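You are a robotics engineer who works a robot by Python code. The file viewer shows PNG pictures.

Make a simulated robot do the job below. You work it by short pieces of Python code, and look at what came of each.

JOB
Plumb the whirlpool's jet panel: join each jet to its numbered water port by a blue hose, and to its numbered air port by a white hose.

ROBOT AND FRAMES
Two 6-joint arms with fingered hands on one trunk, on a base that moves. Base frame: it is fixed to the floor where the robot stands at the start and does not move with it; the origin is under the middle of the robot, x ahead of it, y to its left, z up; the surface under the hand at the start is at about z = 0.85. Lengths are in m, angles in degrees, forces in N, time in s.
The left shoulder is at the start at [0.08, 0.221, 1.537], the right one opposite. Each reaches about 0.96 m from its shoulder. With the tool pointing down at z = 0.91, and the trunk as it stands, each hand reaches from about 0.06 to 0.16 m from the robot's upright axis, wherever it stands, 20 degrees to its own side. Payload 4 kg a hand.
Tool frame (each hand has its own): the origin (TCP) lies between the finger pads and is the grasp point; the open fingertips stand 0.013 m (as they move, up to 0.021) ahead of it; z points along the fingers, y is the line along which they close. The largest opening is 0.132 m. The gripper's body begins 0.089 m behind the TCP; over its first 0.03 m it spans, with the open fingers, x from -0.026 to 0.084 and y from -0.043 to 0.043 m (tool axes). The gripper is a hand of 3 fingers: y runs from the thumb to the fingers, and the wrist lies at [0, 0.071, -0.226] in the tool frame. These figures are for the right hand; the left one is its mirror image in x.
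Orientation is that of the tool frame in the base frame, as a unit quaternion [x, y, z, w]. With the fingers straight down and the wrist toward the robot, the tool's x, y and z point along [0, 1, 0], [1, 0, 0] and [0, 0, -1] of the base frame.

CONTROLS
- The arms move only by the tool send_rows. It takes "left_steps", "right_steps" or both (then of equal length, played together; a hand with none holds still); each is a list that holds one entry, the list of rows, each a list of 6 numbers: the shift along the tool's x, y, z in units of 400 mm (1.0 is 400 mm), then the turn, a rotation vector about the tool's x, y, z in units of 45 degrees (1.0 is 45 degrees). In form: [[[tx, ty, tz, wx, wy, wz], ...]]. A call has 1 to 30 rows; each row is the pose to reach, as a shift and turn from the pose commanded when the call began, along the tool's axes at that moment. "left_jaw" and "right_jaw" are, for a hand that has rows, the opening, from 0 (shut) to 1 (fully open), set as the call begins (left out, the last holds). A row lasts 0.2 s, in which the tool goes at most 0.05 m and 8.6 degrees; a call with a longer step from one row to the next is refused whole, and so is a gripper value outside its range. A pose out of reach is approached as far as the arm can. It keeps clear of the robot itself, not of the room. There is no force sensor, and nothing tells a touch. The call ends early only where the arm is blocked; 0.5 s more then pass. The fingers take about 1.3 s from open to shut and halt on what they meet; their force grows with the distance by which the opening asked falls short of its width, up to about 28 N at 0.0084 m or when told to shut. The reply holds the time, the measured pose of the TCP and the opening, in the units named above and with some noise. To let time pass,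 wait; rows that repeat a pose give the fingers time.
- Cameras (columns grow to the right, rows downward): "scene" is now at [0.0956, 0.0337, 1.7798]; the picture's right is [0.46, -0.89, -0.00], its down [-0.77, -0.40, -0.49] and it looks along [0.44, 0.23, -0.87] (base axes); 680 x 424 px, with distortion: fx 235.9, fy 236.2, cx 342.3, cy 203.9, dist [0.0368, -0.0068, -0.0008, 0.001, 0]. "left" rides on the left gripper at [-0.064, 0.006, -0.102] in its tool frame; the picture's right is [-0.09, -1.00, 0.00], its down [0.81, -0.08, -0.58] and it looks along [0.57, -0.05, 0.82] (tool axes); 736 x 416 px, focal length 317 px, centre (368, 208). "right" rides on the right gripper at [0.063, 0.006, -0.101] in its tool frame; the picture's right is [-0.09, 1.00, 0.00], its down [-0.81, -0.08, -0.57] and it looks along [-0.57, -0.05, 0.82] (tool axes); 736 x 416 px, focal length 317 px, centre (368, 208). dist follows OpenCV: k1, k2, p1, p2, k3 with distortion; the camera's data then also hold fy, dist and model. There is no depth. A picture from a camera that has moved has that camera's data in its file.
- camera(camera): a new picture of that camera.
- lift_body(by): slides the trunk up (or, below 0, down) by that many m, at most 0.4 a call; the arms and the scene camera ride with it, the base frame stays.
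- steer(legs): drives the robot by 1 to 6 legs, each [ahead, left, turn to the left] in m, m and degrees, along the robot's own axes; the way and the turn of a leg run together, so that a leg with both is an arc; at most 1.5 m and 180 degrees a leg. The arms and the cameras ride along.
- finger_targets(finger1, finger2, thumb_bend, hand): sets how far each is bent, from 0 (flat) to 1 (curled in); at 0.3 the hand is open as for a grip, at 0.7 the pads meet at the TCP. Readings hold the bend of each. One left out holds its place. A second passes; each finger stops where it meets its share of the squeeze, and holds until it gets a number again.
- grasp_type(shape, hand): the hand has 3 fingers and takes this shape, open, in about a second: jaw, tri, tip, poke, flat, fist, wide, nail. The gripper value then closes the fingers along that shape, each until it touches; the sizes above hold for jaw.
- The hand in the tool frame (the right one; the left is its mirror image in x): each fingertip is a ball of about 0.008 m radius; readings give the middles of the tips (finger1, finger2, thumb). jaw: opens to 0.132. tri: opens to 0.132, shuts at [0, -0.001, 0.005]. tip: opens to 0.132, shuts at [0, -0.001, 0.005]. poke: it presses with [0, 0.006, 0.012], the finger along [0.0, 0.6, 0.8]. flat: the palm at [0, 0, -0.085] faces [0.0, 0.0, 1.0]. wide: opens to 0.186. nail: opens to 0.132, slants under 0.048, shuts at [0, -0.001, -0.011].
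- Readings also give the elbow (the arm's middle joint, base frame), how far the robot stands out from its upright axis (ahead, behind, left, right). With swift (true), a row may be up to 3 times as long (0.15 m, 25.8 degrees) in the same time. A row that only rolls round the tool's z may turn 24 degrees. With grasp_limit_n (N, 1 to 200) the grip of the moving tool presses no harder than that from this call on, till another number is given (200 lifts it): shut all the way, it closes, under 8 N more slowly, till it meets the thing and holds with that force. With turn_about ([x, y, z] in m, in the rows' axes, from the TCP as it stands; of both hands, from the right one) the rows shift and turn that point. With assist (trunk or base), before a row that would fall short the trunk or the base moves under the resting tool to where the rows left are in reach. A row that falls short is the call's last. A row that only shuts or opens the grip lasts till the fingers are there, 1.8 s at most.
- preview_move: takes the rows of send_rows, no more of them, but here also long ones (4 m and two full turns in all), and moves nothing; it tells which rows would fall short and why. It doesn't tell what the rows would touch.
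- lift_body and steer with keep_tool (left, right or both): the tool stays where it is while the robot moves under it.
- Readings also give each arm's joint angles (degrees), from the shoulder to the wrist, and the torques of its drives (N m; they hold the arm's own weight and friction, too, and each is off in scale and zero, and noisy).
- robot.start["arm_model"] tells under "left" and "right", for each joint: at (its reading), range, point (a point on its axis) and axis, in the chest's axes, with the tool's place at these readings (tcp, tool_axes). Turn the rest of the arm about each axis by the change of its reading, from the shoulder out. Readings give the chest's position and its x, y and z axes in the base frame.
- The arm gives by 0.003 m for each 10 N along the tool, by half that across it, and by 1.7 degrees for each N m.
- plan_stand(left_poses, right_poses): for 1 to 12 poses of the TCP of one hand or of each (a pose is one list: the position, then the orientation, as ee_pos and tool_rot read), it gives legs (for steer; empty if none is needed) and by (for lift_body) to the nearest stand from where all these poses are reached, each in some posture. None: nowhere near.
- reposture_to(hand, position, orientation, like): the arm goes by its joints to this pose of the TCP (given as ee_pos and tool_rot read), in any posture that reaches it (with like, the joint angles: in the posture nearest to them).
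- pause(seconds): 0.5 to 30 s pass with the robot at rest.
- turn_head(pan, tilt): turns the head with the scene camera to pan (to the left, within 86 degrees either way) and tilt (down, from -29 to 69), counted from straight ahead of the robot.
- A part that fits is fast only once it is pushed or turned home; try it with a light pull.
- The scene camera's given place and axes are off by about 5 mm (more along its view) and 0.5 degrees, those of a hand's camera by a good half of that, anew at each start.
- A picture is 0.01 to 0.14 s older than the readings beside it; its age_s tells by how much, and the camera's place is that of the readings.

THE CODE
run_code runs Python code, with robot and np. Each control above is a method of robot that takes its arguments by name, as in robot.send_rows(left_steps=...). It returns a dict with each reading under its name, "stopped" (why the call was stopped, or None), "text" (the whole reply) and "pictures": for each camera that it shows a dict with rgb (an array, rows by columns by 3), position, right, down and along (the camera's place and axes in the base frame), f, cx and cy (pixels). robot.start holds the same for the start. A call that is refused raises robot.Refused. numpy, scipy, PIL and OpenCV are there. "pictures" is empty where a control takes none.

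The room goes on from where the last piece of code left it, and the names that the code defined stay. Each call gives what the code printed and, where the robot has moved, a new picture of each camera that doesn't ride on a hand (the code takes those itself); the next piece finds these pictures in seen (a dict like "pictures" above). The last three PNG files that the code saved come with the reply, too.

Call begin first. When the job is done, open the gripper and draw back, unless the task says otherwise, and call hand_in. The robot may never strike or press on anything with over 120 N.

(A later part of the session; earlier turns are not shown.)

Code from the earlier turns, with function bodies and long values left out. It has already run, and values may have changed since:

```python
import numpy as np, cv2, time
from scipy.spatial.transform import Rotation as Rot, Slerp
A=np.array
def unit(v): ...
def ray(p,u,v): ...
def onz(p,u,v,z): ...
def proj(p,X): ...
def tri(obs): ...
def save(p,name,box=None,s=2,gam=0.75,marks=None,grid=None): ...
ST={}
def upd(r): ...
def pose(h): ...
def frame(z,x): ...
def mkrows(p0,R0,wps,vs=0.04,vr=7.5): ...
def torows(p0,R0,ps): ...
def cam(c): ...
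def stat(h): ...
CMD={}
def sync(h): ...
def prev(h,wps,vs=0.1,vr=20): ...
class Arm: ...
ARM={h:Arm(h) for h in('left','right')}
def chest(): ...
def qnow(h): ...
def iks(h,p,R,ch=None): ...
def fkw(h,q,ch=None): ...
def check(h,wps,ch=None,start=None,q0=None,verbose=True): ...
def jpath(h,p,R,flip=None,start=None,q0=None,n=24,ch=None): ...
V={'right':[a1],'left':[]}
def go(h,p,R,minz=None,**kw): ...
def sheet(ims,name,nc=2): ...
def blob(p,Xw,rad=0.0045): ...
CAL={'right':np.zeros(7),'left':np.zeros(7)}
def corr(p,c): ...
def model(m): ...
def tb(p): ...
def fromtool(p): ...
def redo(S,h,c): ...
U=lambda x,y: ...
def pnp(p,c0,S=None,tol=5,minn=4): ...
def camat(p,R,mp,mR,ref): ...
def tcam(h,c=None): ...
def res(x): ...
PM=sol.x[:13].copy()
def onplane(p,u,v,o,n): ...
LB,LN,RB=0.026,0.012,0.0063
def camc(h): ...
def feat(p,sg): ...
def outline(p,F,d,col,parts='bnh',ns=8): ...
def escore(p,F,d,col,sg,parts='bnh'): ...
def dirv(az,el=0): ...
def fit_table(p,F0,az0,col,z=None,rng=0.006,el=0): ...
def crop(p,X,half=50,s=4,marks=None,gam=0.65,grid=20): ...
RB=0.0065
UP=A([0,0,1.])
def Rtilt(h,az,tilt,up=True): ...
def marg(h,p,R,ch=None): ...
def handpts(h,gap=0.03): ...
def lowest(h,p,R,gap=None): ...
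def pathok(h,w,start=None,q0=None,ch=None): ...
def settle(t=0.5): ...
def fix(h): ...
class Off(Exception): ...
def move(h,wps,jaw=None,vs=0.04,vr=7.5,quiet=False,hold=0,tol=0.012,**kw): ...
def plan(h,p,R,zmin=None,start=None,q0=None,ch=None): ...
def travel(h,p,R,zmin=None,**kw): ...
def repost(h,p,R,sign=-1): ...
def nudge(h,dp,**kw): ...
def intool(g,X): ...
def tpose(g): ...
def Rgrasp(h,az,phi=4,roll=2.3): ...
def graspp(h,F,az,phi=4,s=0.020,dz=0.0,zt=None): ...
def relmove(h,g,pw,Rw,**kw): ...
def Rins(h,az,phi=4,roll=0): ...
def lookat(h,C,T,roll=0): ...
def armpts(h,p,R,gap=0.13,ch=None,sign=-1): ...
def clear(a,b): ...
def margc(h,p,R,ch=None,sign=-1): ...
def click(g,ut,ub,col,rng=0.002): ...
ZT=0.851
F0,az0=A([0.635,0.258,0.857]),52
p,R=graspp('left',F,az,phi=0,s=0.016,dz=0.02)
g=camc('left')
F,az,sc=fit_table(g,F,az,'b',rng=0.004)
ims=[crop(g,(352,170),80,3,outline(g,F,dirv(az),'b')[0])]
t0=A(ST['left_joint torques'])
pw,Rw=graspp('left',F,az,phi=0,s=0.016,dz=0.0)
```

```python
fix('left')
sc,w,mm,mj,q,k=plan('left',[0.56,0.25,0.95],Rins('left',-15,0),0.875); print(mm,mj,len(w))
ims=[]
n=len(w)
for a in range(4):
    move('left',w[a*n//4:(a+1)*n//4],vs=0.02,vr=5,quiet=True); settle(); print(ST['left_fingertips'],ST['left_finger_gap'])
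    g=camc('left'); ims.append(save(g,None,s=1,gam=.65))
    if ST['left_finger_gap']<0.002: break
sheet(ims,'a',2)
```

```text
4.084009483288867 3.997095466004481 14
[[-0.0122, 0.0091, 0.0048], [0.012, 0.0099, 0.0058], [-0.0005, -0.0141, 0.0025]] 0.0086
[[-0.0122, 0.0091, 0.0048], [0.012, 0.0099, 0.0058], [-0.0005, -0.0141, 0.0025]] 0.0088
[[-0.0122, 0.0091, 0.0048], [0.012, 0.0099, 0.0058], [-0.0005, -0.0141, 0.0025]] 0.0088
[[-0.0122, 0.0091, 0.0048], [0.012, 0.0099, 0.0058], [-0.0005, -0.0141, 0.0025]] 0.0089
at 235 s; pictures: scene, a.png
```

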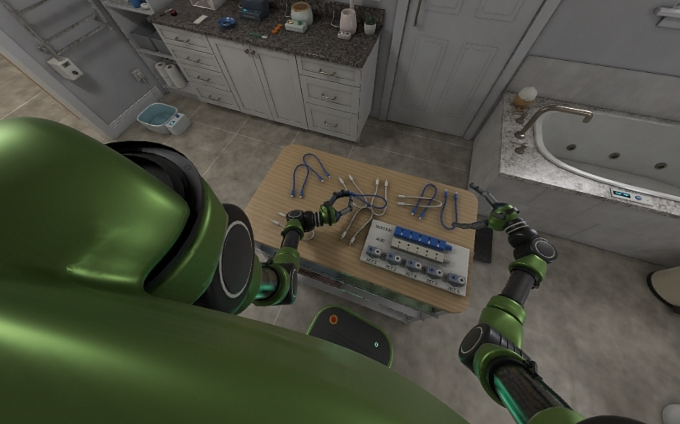

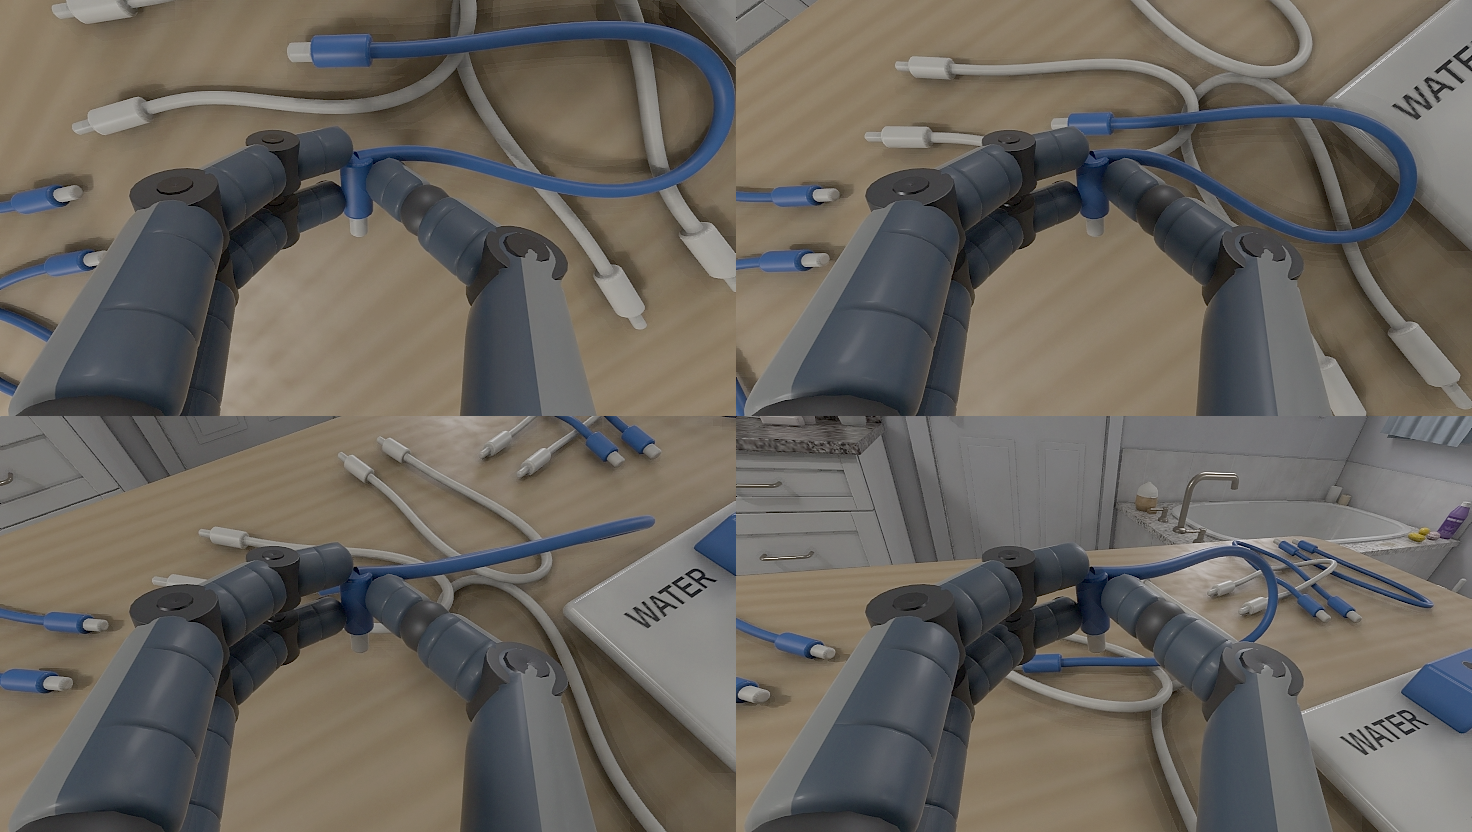

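```python
ims=[]
for P,R in (([0.58,0.25,1.08],Rins('left',-15,0)),([0.60,0.25,1.08],Rins('left',-15,45))):
    travel('left',P,R,vs=0.02,vr=5,quiet=True); settle(1); print(ST['left_fingertips'],ST['left_finger_gap'])
    g=camc('left'); ims.append(save(g,None,s=1,gam=.65))
    s=cam('scene'); ims.append(save(s,None,box=(260,120,444,224),s=4))
sheet(ims,'a',2)
```

```text
[[-0.012, 0.0025, 0.0045], [0.0114, 0.0017, 0.0046], [-0.0006, -0.0052, 0.003]] 0.0
[[-0.012, 0.0025, 0.0045], [0.0114, 0.0017, 0.0046], [-0.0006, -0.0052, 0.003]] 0.0
at 244 s; pictures: scene, a.png
```

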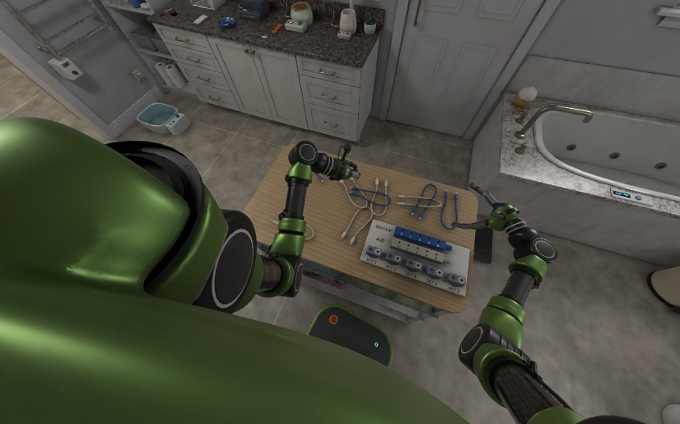

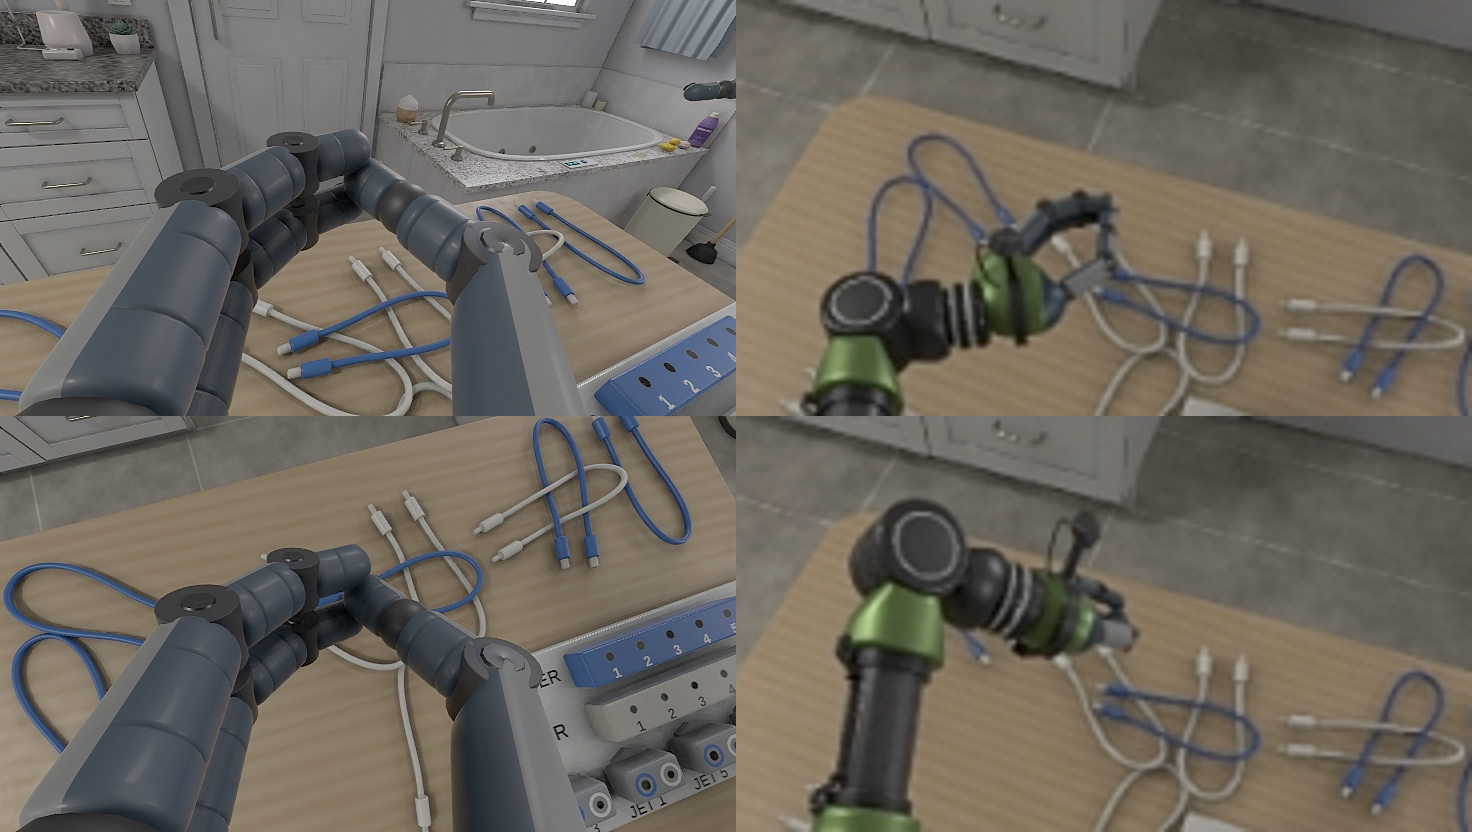

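```python
move('left',CMD['left'],jaw=1,hold=1,quiet=True,grasp_limit_n=200)
travel('left',[0.62,0.28,1.0],Rtilt('left',0,35)); settle()
g=camc('left'); save(g,'a',s=2,gam=0.65,grid=50)
```

```text
left p [0.6201 0.2794 1.0005] x [-0.82 -0.   -0.57] z [ 0.57 -0.   -0.82] gap 0.1319 q [17.7, 7.3, 0.0, 91.9, 49.0, -83.1, 60.2] t 246.0
   err mm [ 0.1 -0.6  0.5] deg [-0.1 -0.   0.1]
at 246 s; pictures: scene, a.png
```

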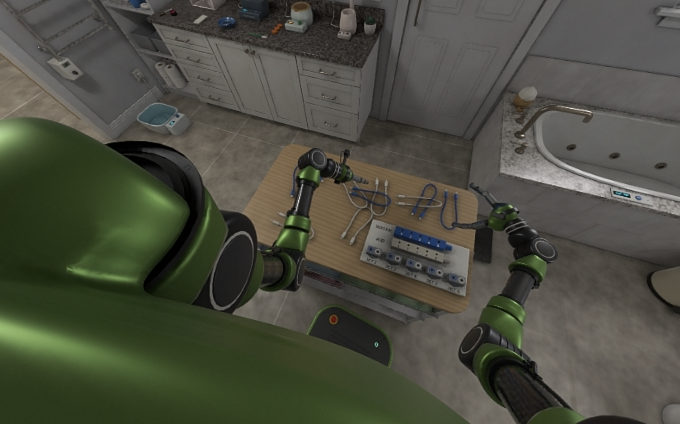

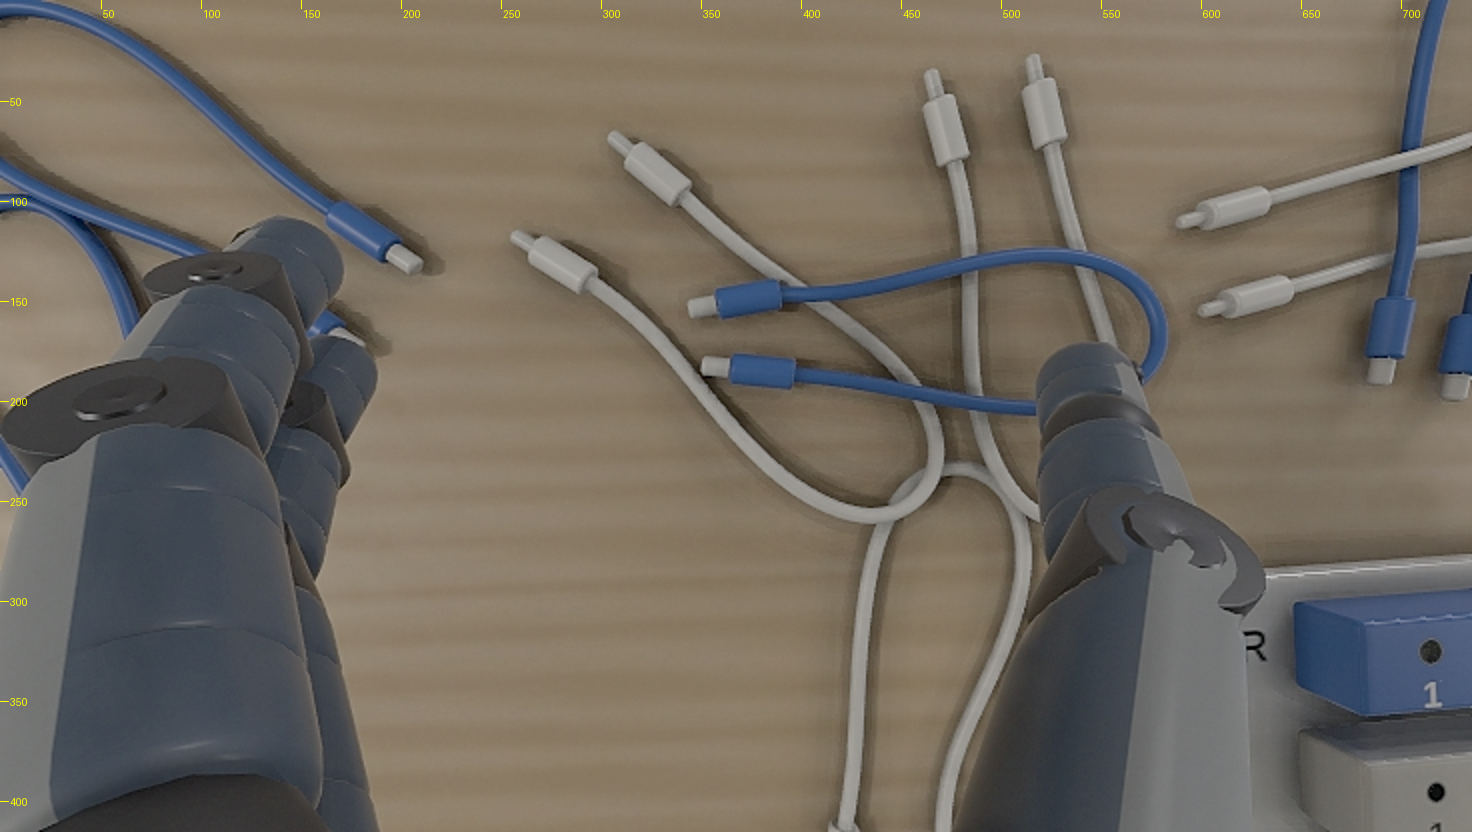

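```python
F,az=click(g,(350,182),(397,187),'b'); print(F,az)
TZ={'jaw':0.0044,'nail':-0.0112}
def graspp(h,F,az,phi=0,s=0.016,dz=0.0,zt=None,roll=2.3):
    R=Rgrasp(h,az,phi,roll); M=A(F)-dirv(az)*s; M[2]=(ZT if zt is None else zt)+0.008+0.012*abs(np.sin(np.radians(phi)))+dz
    return M-R.apply([0,-0.0004,TZ[ST[h+'_shape']]]),R
upd(robot.grasp_type(shape='nail',hand='left')); move('left',CMD['left'],jaw=0.16,hold=6,quiet=True); print(ST['left_fingertips'])
p,R=graspp('left',F,az,dz=0.025); print(margc('left',p,R),margc('left',p-[0,0,.025],R),margc('left',p+[0,0,.04],R))
travel('left',p,R,zmin=0.895); settle()
g=camc('left'); F,az,sc=fit_table(g,F,az,'b',rng=0.004); print(F,az,sc)
crop(g,(352,160),130,3,outline(g,F,dirv(az),'b')[0]).save('a.png')
for azv in(80,90):
  for roll in(120,150,180):
    T=F-dirv(az)*.013; T[2]=0.9; p,R=lookat('right',T-dirv(azv,-10)*0.2,T,roll); print(azv,roll,margc('right',p,R),lowest('right',p,R),clear(armpts('left',*CMD['left'],0.02),armpts('right',p,R)))
```

```text
[0.6312 0.2677 0.8575] 89.26644677891517
[[-0.0122, 0.0181, -0.0108], [0.0118, 0.0183, -0.01], [-0.0007, -0.0197, -0.0118]]
-99 -99 -99
Traceback (most recent call last):
  File "code47", line 9, in <module>
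    travel('left',p,R,zmin=0.895); settle()
    ~~~~~~^^^^^^^^^^^^^^^^^^^^^^^
Exception: no path: margin -99 step 0
at 251 s; pictures: scene
```

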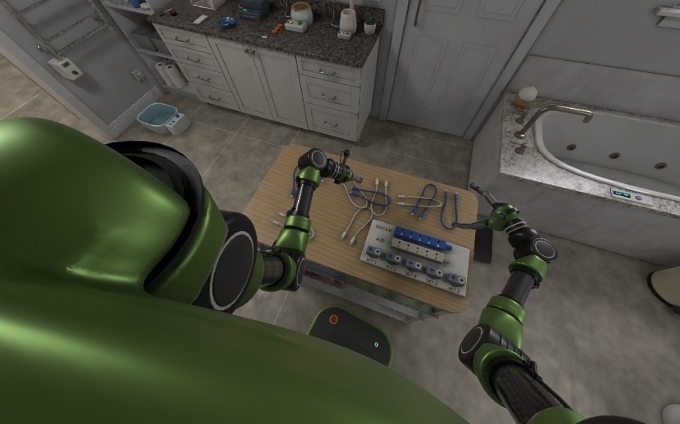

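```python
s0=robot.start['pictures']['scene']
nT=dirv(7.36)
for z in(0.2,0.3,0.4):
    P=[onz(s0,230+u/5,120+v/5,z) for u,v in((520,925),(600,950),(760,1040),(430,980))]; print(z,[x[:2].round(3).tolist() for x in P],[round(x@nT,3) for x in P])
print('cab foot',[round(onz(s0,230+u/5,120+v/5,0)@nT,3) for u,v in((270,775),(880,1015))])
c,C=chest()
for dz in(0,-.03,-.06,-.1):
    print(dz,[round(margc('left',p+[0,0,k],R,(c+[0,0,dz],C))) for k in(-.025,0,.02)])
print(ST['stands out'])
print(robot.plan_stand(left_poses=[list(map(float,np.r_[p-[0,0,.025],R.as_quat()]))])['text'])
```

```text
0.2 [[0.23, 0.161], [0.25, 0.061], [0.251, -0.149], [0.127, 0.229]] [np.float64(0.249), np.float64(0.256), np.float64(0.23), np.float64(0.155)]
0.3 [[0.221, 0.153], [0.24, 0.059], [0.241, -0.137], [0.125, 0.216]] [np.float64(0.239), np.float64(0.246), np.float64(0.221), np.float64(0.152)]
0.4 [[0.213, 0.145], [0.231, 0.057], [0.231, -0.126], [0.123, 0.204]] [np.float64(0.23), np.float64(0.236), np.float64(0.213), np.float64(0.148)]
cab foot [np.float64(0.333), np.float64(0.33)]
0 [-99, -99, -99]
-0.03 [-99, -99, -99]
-0.06 [-99, -99, 1]
-0.1 [2, -5, -9]
[0.736, 0.29, 0.417, 0.406]
legs: None
by: None
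at 251 s; pictures: scene
```

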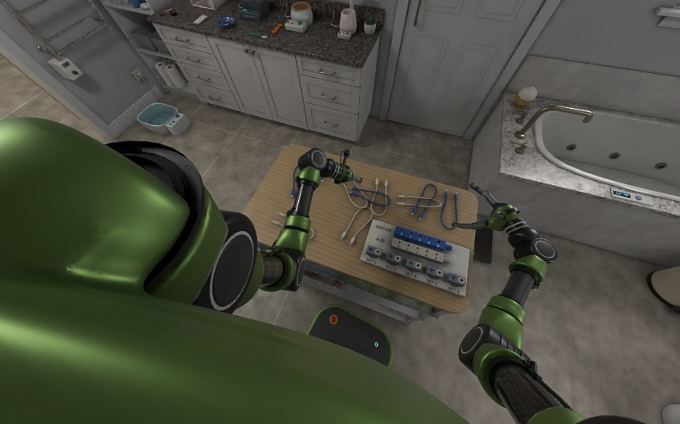

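```python
lib10 = r'''
HT=7.36; nT=dirv(HT); lT=dirv(HT+90)
def standch(a,l,dz,hd=HT):
    return (nT*a+lT*l+A([0.004*np.cos(np.radians(hd)),0,1.5364+dz]),Rot.from_euler('z',hd,degrees=True).as_matrix())
def standnow():
    x,y,hd=ST['robot x, y, heading']; P=A([x,y,0]); return P@nT,P@lT,ST['chest position'][2]-1.5364,hd
def score1(h,p,R,ch):
    c,C=ch; w=C.T@(p+R.apply(ARM[h].wt)-c); D=np.linalg.norm(w-ARM[h].pt[1])
    so=[(q,m) for q,m in iks(h,p,R,ch) if q[4]<0]
    if not so: return -99
    q,m=so[0]
    # keep the elbow from folding into the trunk and the wrist from its straight place
    inward=-q[0] 
    return min(m,(0.716-D)*600,abs(q[4])-8,(50-inward),q[1]+25)
def stands(req,n=3,cap=12,ls=None,dzs=None,As=(0.02,-0.04,-0.1,-0.18)):
    a0,l0,z0,_=standnow(); out=[]
    for a in As:
      for l in (np.arange(-0.3,0.61,0.05) if ls is None else ls):
        for dz in (np.arange(-0.25,0.046,0.049) if dzs is None else dzs):
            ch=standch(a,l,dz); m=999
            for h,p,R in req:
                m=min(m,score1(h,A(p),R,ch))
                if m<0: break
            if m>0: out.append((min(m,cap)-5*abs(l-l0)-5*abs(a-a0)-5*abs(dz-z0),round(m),round(a,3),round(l,3),round(dz,3)))
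    return sorted(out,reverse=True)[:n]
def gostand(a,l,dz=None,keep=None):
    x,y,hd=ST['robot x, y, heading']; d=nT*a+lT*l-A([x,y,0]); kw={'keep_tool':keep} if keep else {}
    def lift():
        if dz is not None:
            by=dz-(ST['chest position'][2]-1.5364)
            if abs(by)>0.01:
                r=upd(robot.lift_body(by=float(by),**kw))
                if r['stopped']: print('LIFT',r['stopped'])
    up=dz is not None and dz>ST['chest position'][2]-1.5364
    if up: lift()
    if np.linalg.norm(d)>0.015 or abs(hd-HT)>1.5:
        m=np.radians((hd+HT)/2)
        r=upd(robot.steer(legs=[[float(d[0]*np.cos(m)+d[1]*np.sin(m)),float(-d[0]*np.sin(m)+d[1]*np.cos(m)),float(HT-hd)]],**kw))
        if r['stopped']: print('STEER',r['stopped'])
    if not up: lift()
    settle(); fix('left'); fix('right'); print('stand',np.round(standnow(),3))
'''
open('lib10.py','w').write(lib10); exec(lib10)
t0=time.time()
for h in('left','right'):
    p,R=graspp(h,F,az); print(h,stands([(h,p,R),(h,p+[0,0,.04],R)]),time.time()-t0)
ims=[]
for pan in(-70,0,70):
    r=upd(robot.turn_head(pan=pan,tilt=60)); ims.append(save(cam('scene'),None,s=1))
upd(robot.turn_head(pan=5,tilt=58)); ims.append(save(cam('scene'),None,s=1))
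sheet(ims,'a',2)
```

```text
left [] 0.06479692459106445
right [(np.float64(10.889938027048577), 15, 0.02, np.float64(0.05), np.float64(-0.152)), (np.float64(10.884938027048577), 19, 0.02, np.float64(0.1), np.float64(-0.103)), (np.float64(10.879938027048578), 21, 0.02, np.float64(0.15), np.float64(-0.054))] 0.2398841381072998
at 258 s; pictures: scene, a.png
```

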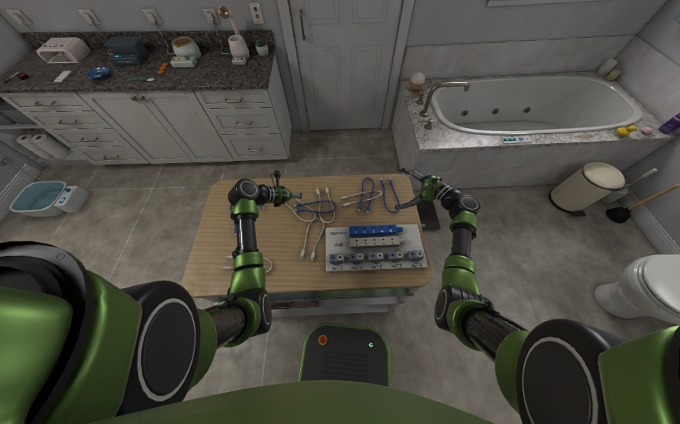

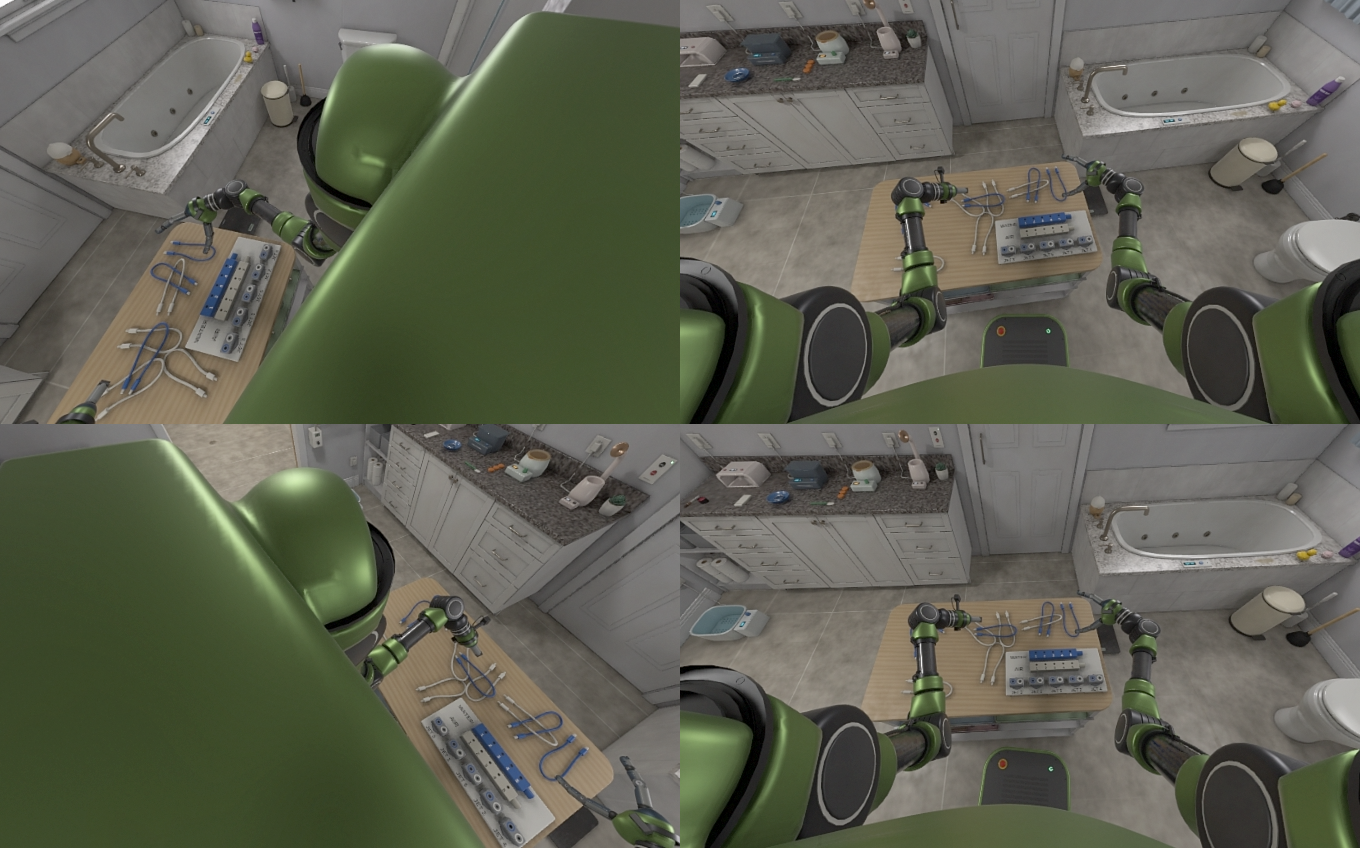

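```python
def parkpose(h,z=1.03):
    c,C=chest(); s=1 if h=='left' else -1; hd=ST['robot x, y, heading'][2]
    P=c+C@A([0.56,s*0.38,0]); P[2]=z
    return P,Rtilt(h,hd+s*15,55)
def park(h,z=1.03,**kw):
    kw.setdefault('quiet',True); travel(h,*parkpose(h,z),**kw)
park('left',1.1); park('right',1.1)
upd(robot.grasp_type(shape='jaw',hand='left'))
gostand(0.02,0.12,-0.09)
upd(robot.grasp_type(shape='nail',hand='right')); move('right',CMD['right'],jaw=0.16,hold=6,quiet=True); print(ST['right_fingertips'])
p,R=graspp('right',F,az,dz=0.025); print(margc('right',p,R),iks('right',p,R))
travel('right',p,R,zmin=0.93); settle()
g=camc('right'); F,az,sc=fit_table(g,F,az,'b',rng=0.008); print(F,az,sc)
crop(g,(375,160),130,3,outline(g,F,dirv(az),'b')[0]).save('a.png')
```

```text
stand [ 0.026  0.118 -0.088  7.3  ]
[[0.0116, 0.0187, -0.0112], [-0.0123, 0.0199, -0.0107], [0.0, -0.0194, -0.012]]
36.91226338143156 [(array([-29.1272,  31.5811,  56.6755, 154.3866,  59.4917,  44.9068]), np.float64(9.613449949771393)), (array([ -29.1272,   31.5811,   56.6755,  -25.6177,  -59.4933, -135.0877]), np.float64(36.91226338143156))]
right p [0.6294 0.2498 0.873 ] x [-0.02 -1.    0.  ] z [-0.04 -0.   -1.  ] gap 0.0218 q [-29.2, 30.3, 0.0, 59.2, -25.5, -60.4, -135.3] t 284.5
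   err mm [-0.8 -1.9  0.2] deg [-0.1 -0.1 -0.2]
[0.6312 0.268  0.8575] 88.95104039549548 0.7532026783696241
at 285 s; pictures: scene, a.png
```

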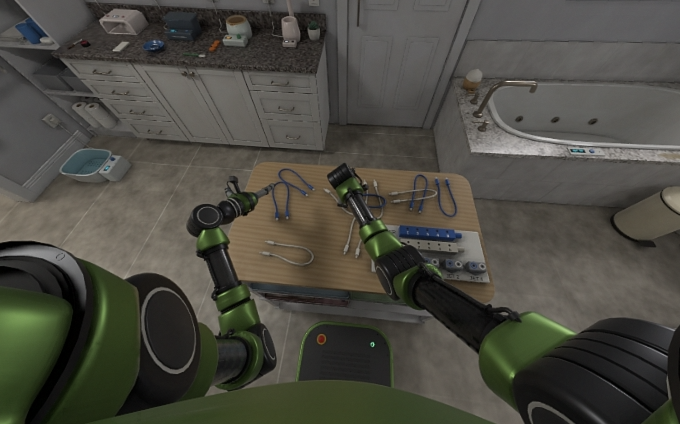

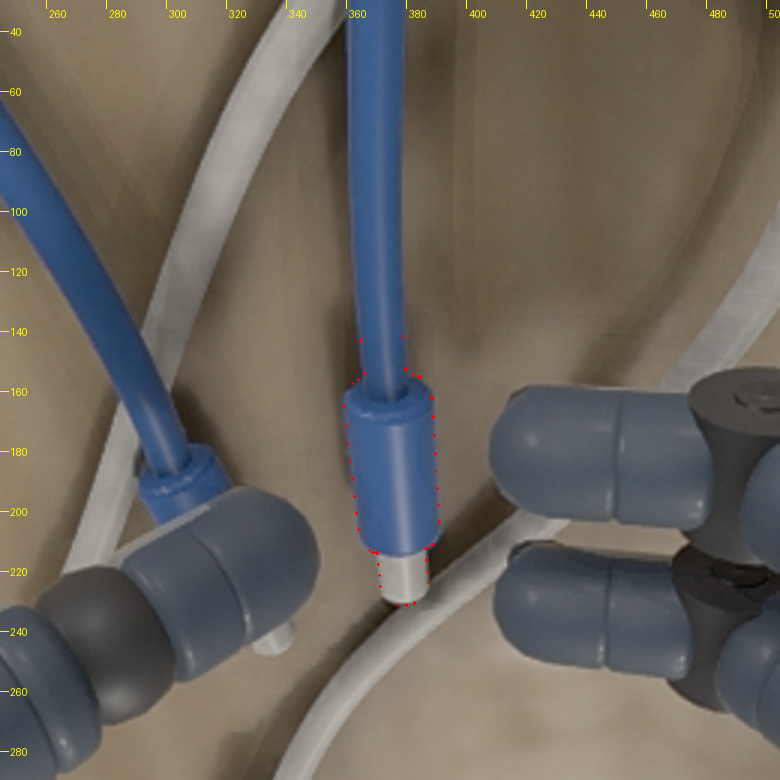

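```python
move('right',CMD['right'],jaw=0.135,hold=5,quiet=True); print(ST['right_fingertips'])
t0=A(ST['right_joint torques'])
ims=[]
pw,Rw=graspp('right',F,az,s=0.018,dz=0.0); relmove('right',g,pw,Rw,vs=0.005); settle(); print(t0,ST['right_joint torques'],ST['right_fingertips'])
ims.append(crop(camc('right'),(375,205),80,3))
move('right',CMD['right'],jaw=0,hold=8,grasp_limit_n=8); print(ST['right_fingertips'],ST['right_joint torques'])
ims.append(crop(camc('right'),(375,205),80,3))
nudge('right',[0,0,0.02],vs=0.005); settle(); print(ST['right_fingertips'],ST['right_finger_gap'])
ims.append(crop(camc('right'),(375,205),80,3))
sheet(ims,'a',3)
```

```text
[[0.012, 0.0169, -0.0097], [-0.012, 0.0165, -0.0094], [0.001, -0.0175, -0.012]]
right p [0.6282 0.2512 0.8496] x [-0.02 -1.   -0.  ] z [-0.04  0.   -1.  ] gap 0.0185 q [-29.1, 31.2, 0.0, 53.8, -26.4, -56.5, -133.2] t 288.9
   err mm [-1.5 -0.2  1.8] deg [0.2 0.  0.1]
[-0.61 22.82 -0.33  3.59 -0.27  0.52 -0.54] [-0.61, 19.18, -0.54, 2.17, -0.31, 0.78, -0.45] [[0.012, 0.0169, -0.0097], [-0.0122, 0.0174, -0.0109], [0.001, -0.0175, -0.012]]
right p [0.6288 0.2505 0.8487] x [-0.02 -1.   -0.  ] z [-0.05  0.   -1.  ] gap 0.0083 q [-29.1, 31.2, 0.0, 53.7, -26.3, -56.5, -133.2] t 292.2
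   err mm [-0.9 -0.9  0.9] deg [0.1 0.1 0.1]
[[0.0129, 0.0122, -0.01], [-0.012, 0.014, -0.0124], [0.0002, -0.0108, -0.013]] [-0.66, 22.06, -0.27, 3.28, -0.48, 0.77, -0.44]
right p [0.6292 0.2511 0.867 ] x [-0.02 -1.    0.  ] z [-0.05  0.   -1.  ] gap 0.0081 q [-29.2, 30.5, 0.0, 58.0, -25.6, -59.8, -135.0] t 293.5
   err mm [-0.5 -0.3 -0.8] deg [-0.1  0.1 -0. ]
[[0.0129, 0.0122, -0.01], [-0.012, 0.014, -0.0124], [0.0002, -0.0108, -0.013]] 0.0081
at 294 s; pictures: scene, a.png
```

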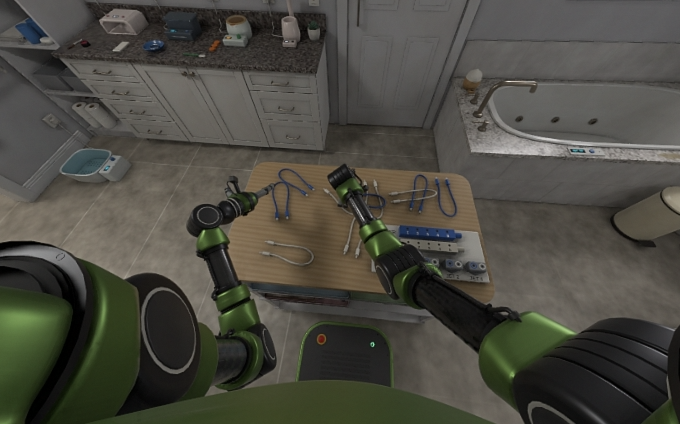

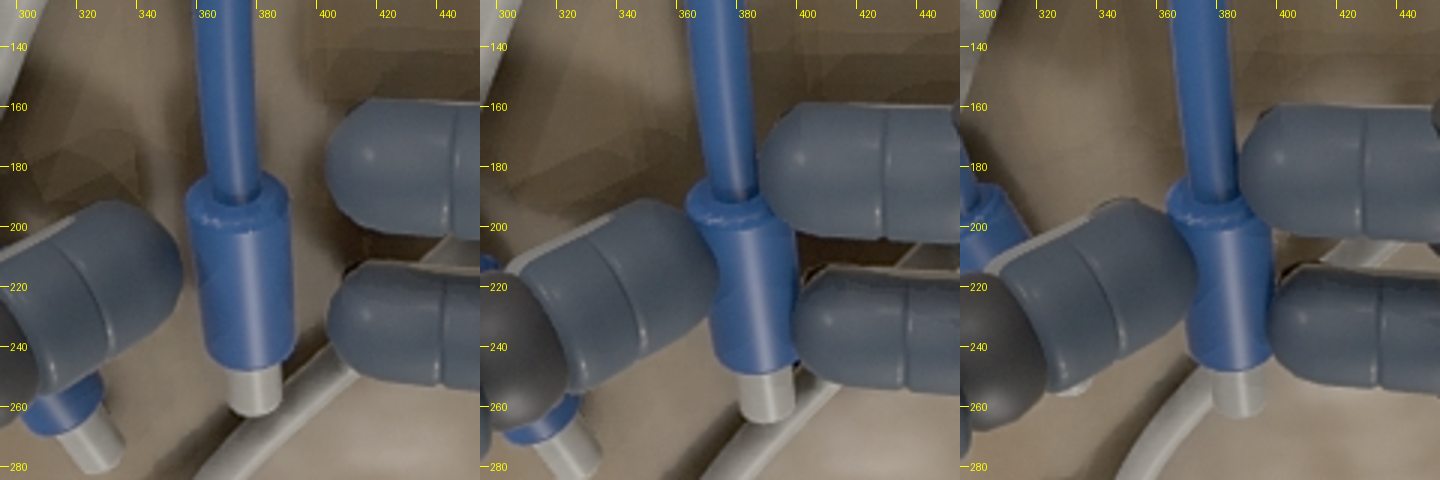

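```python
nudge('right',[0,0,0.035],vs=0.008,quiet=True); settle(); print(ST['right_fingertips'],ST['right_finger_gap'])
T=pose('right')[0]+[0,0.01,0.008]
Rr=armpts('right',*CMD['right'],0.02); cand=[]
for azv in(-100,-90,-80):
  for el in(5,12):
   for roll in range(-180,180,15):
    p,R=lookat('left',T-dirv(azv,-el)*0.2,T,roll); m=score1('left',p,R,chest())
    if m>3 and lowest('left',p,R,0.13)>0.875: cand.append((round(clear(Rr,armpts('left',p,R)),3),azv,el,roll,round(m),round(lowest('left',p,R,0.13),3)))
print(sorted(cand,reverse=True)[:12])
```

```text
[[0.0129, 0.0122, -0.01], [-0.012, 0.014, -0.0124], [0.0002, -0.0108, -0.013]] 0.0081
[(np.float64(0.068), -90, 5, -180, 17, np.float64(0.881)), (np.float64(0.067), -90, 12, -180, 12, np.float64(0.892)), (np.float64(0.065), -80, 5, -180, 7, np.float64(0.881)), (np.float64(0.064), -100, 5, -180, 9, np.float64(0.881)), (np.float64(0.063), -100, 12, 165, 10, np.float64(0.893)), (np.float64(0.062), -90, 5, 165, 3, np.float64(0.884)), (np.float64(0.06), -100, 12, -180, 23, np.float64(0.892)), (np.float64(0.044), -80, 12, 150, 8, np.float64(0.878))]
at 296 s; pictures: scene
```

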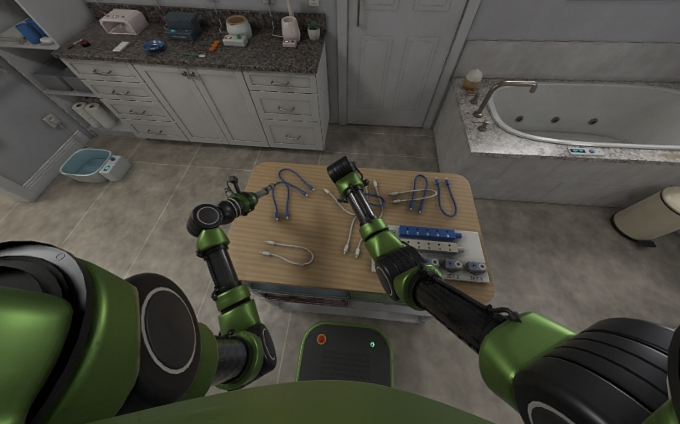

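```python
p,R=lookat('left',T-dirv(-90,-5)*0.2,T,180)
print(plan('left',p+[0,0.05,0.06],R,0.95)[2:])
travel('left',p+[0,0.05,0.06],R,zmin=0.95,jaw=1,quiet=True); travel('left',p,R); settle()
ims=[crop(camc('left'),T,45,7.5,gam=.55)]; i2=[crop(camc('right'),(375,205),80,3)]
move('right',CMD['right'],jaw=0,hold=5,grasp_limit_n=20,quiet=True); settle(); print(ST['right_fingertips'],ST['right_finger_gap'])
ims+=[crop(camc('left'),T,45,7.5,gam=.55)]; i2+=[crop(camc('right'),(375,205),80,3)]
sheet(ims,'a',2); sheet(i2,'b',2)
```

```text
(np.float64(11.229621189767215), np.float64(4.738299514051128), array([ 16.0929,  26.8105,  65.5937,  60.9789, -72.0409, 160.7704]), 0)
left p [0.6243 0.3407 0.9058] x [-0.09 -0.64  0.76] z [-0.01 -0.76 -0.65] gap 0.1318 q [10.8, 23.9, 0.0, 60.6, 62.8, -63.5, 155.9] t 302.0
   err mm [ 0.3 -0.3 -1.1] deg [0.1 0.2 0. ]
[[0.0128, 0.009, -0.0097], [-0.0117, 0.0134, -0.0103], [-0.0004, -0.0078, -0.0136]] 0.0034
at 305 s; pictures: scene, a.png, b.png
```

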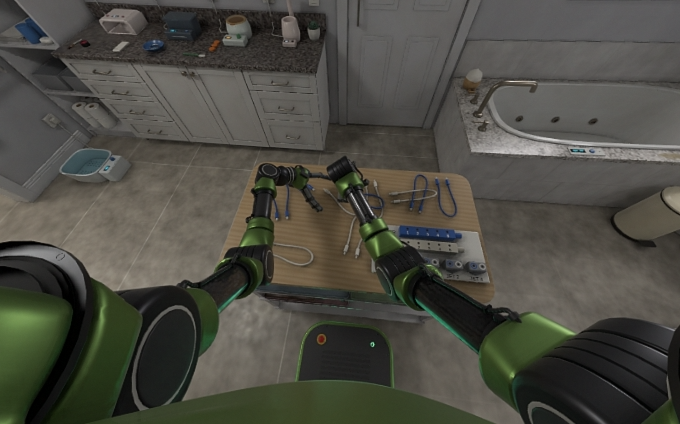

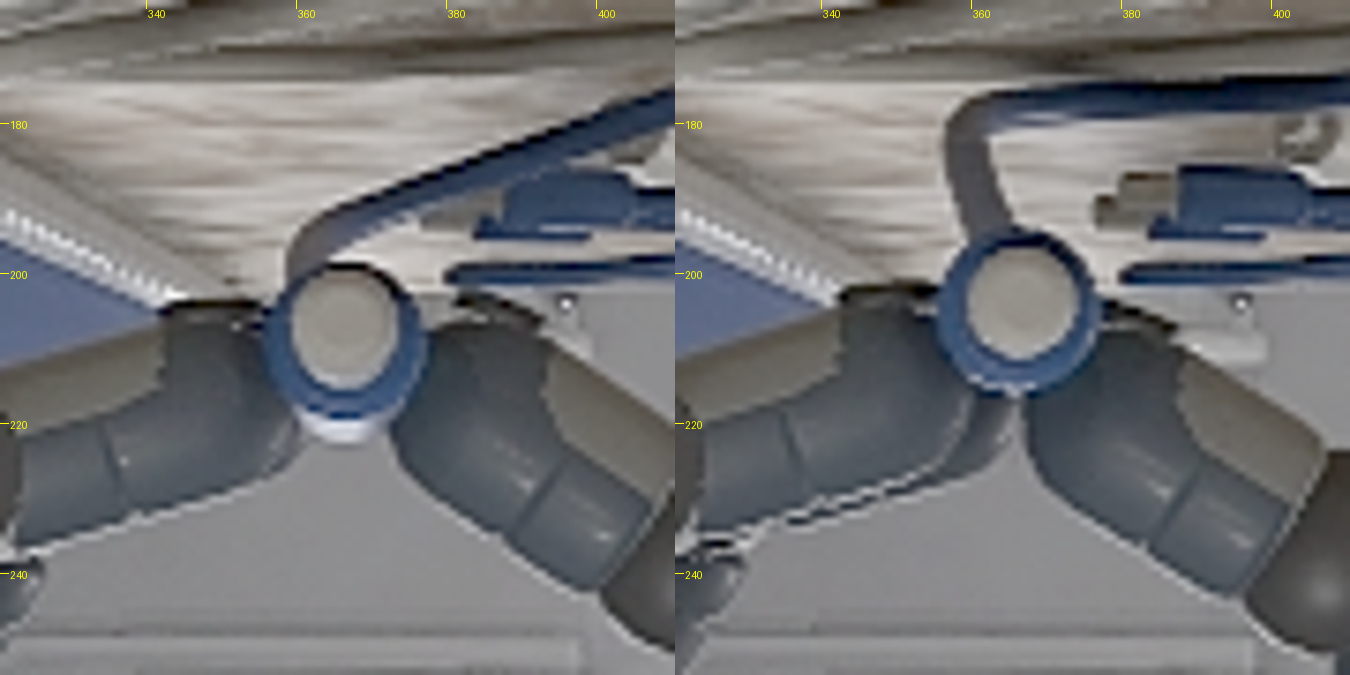

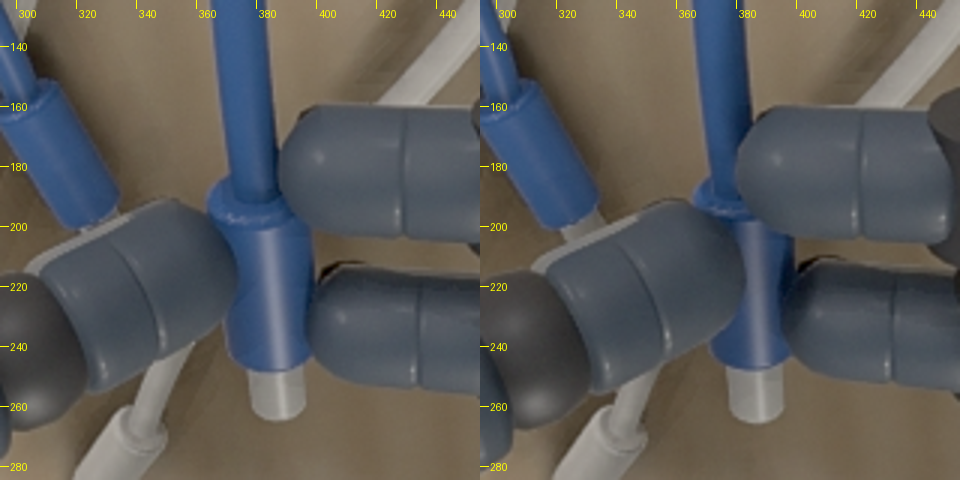

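```python
nudge('right',[0,0,-0.03],vs=0.006,quiet=True); print(ST['right_finger_gap'])
E1=A([np.sin(PM[2]),-np.cos(PM[2]),0]);E2=-A([np.cos(PM[2]),np.sin(PM[2]),0]);O=A([PM[0],PM[1],0])
def uwz(X): X=A(X)-O; return A([X@E1,X@E2,X[2]])
def UW(u,w,z): return O+E1*u+E2*w+UP*z
PV=[]
for h in V:
    for p in V[h]:
        c,o,e=pnp(p,CAL[h]); PV.append(corr(p,c))
save(PV[2],'a',box=(160,100,460,410),s=4,grid=20); save(PV[11],'b',box=(130,0,420,330),s=4,grid=20)
```

```text
0.0034
at 306 s; pictures: scene, a.png, b.png
```

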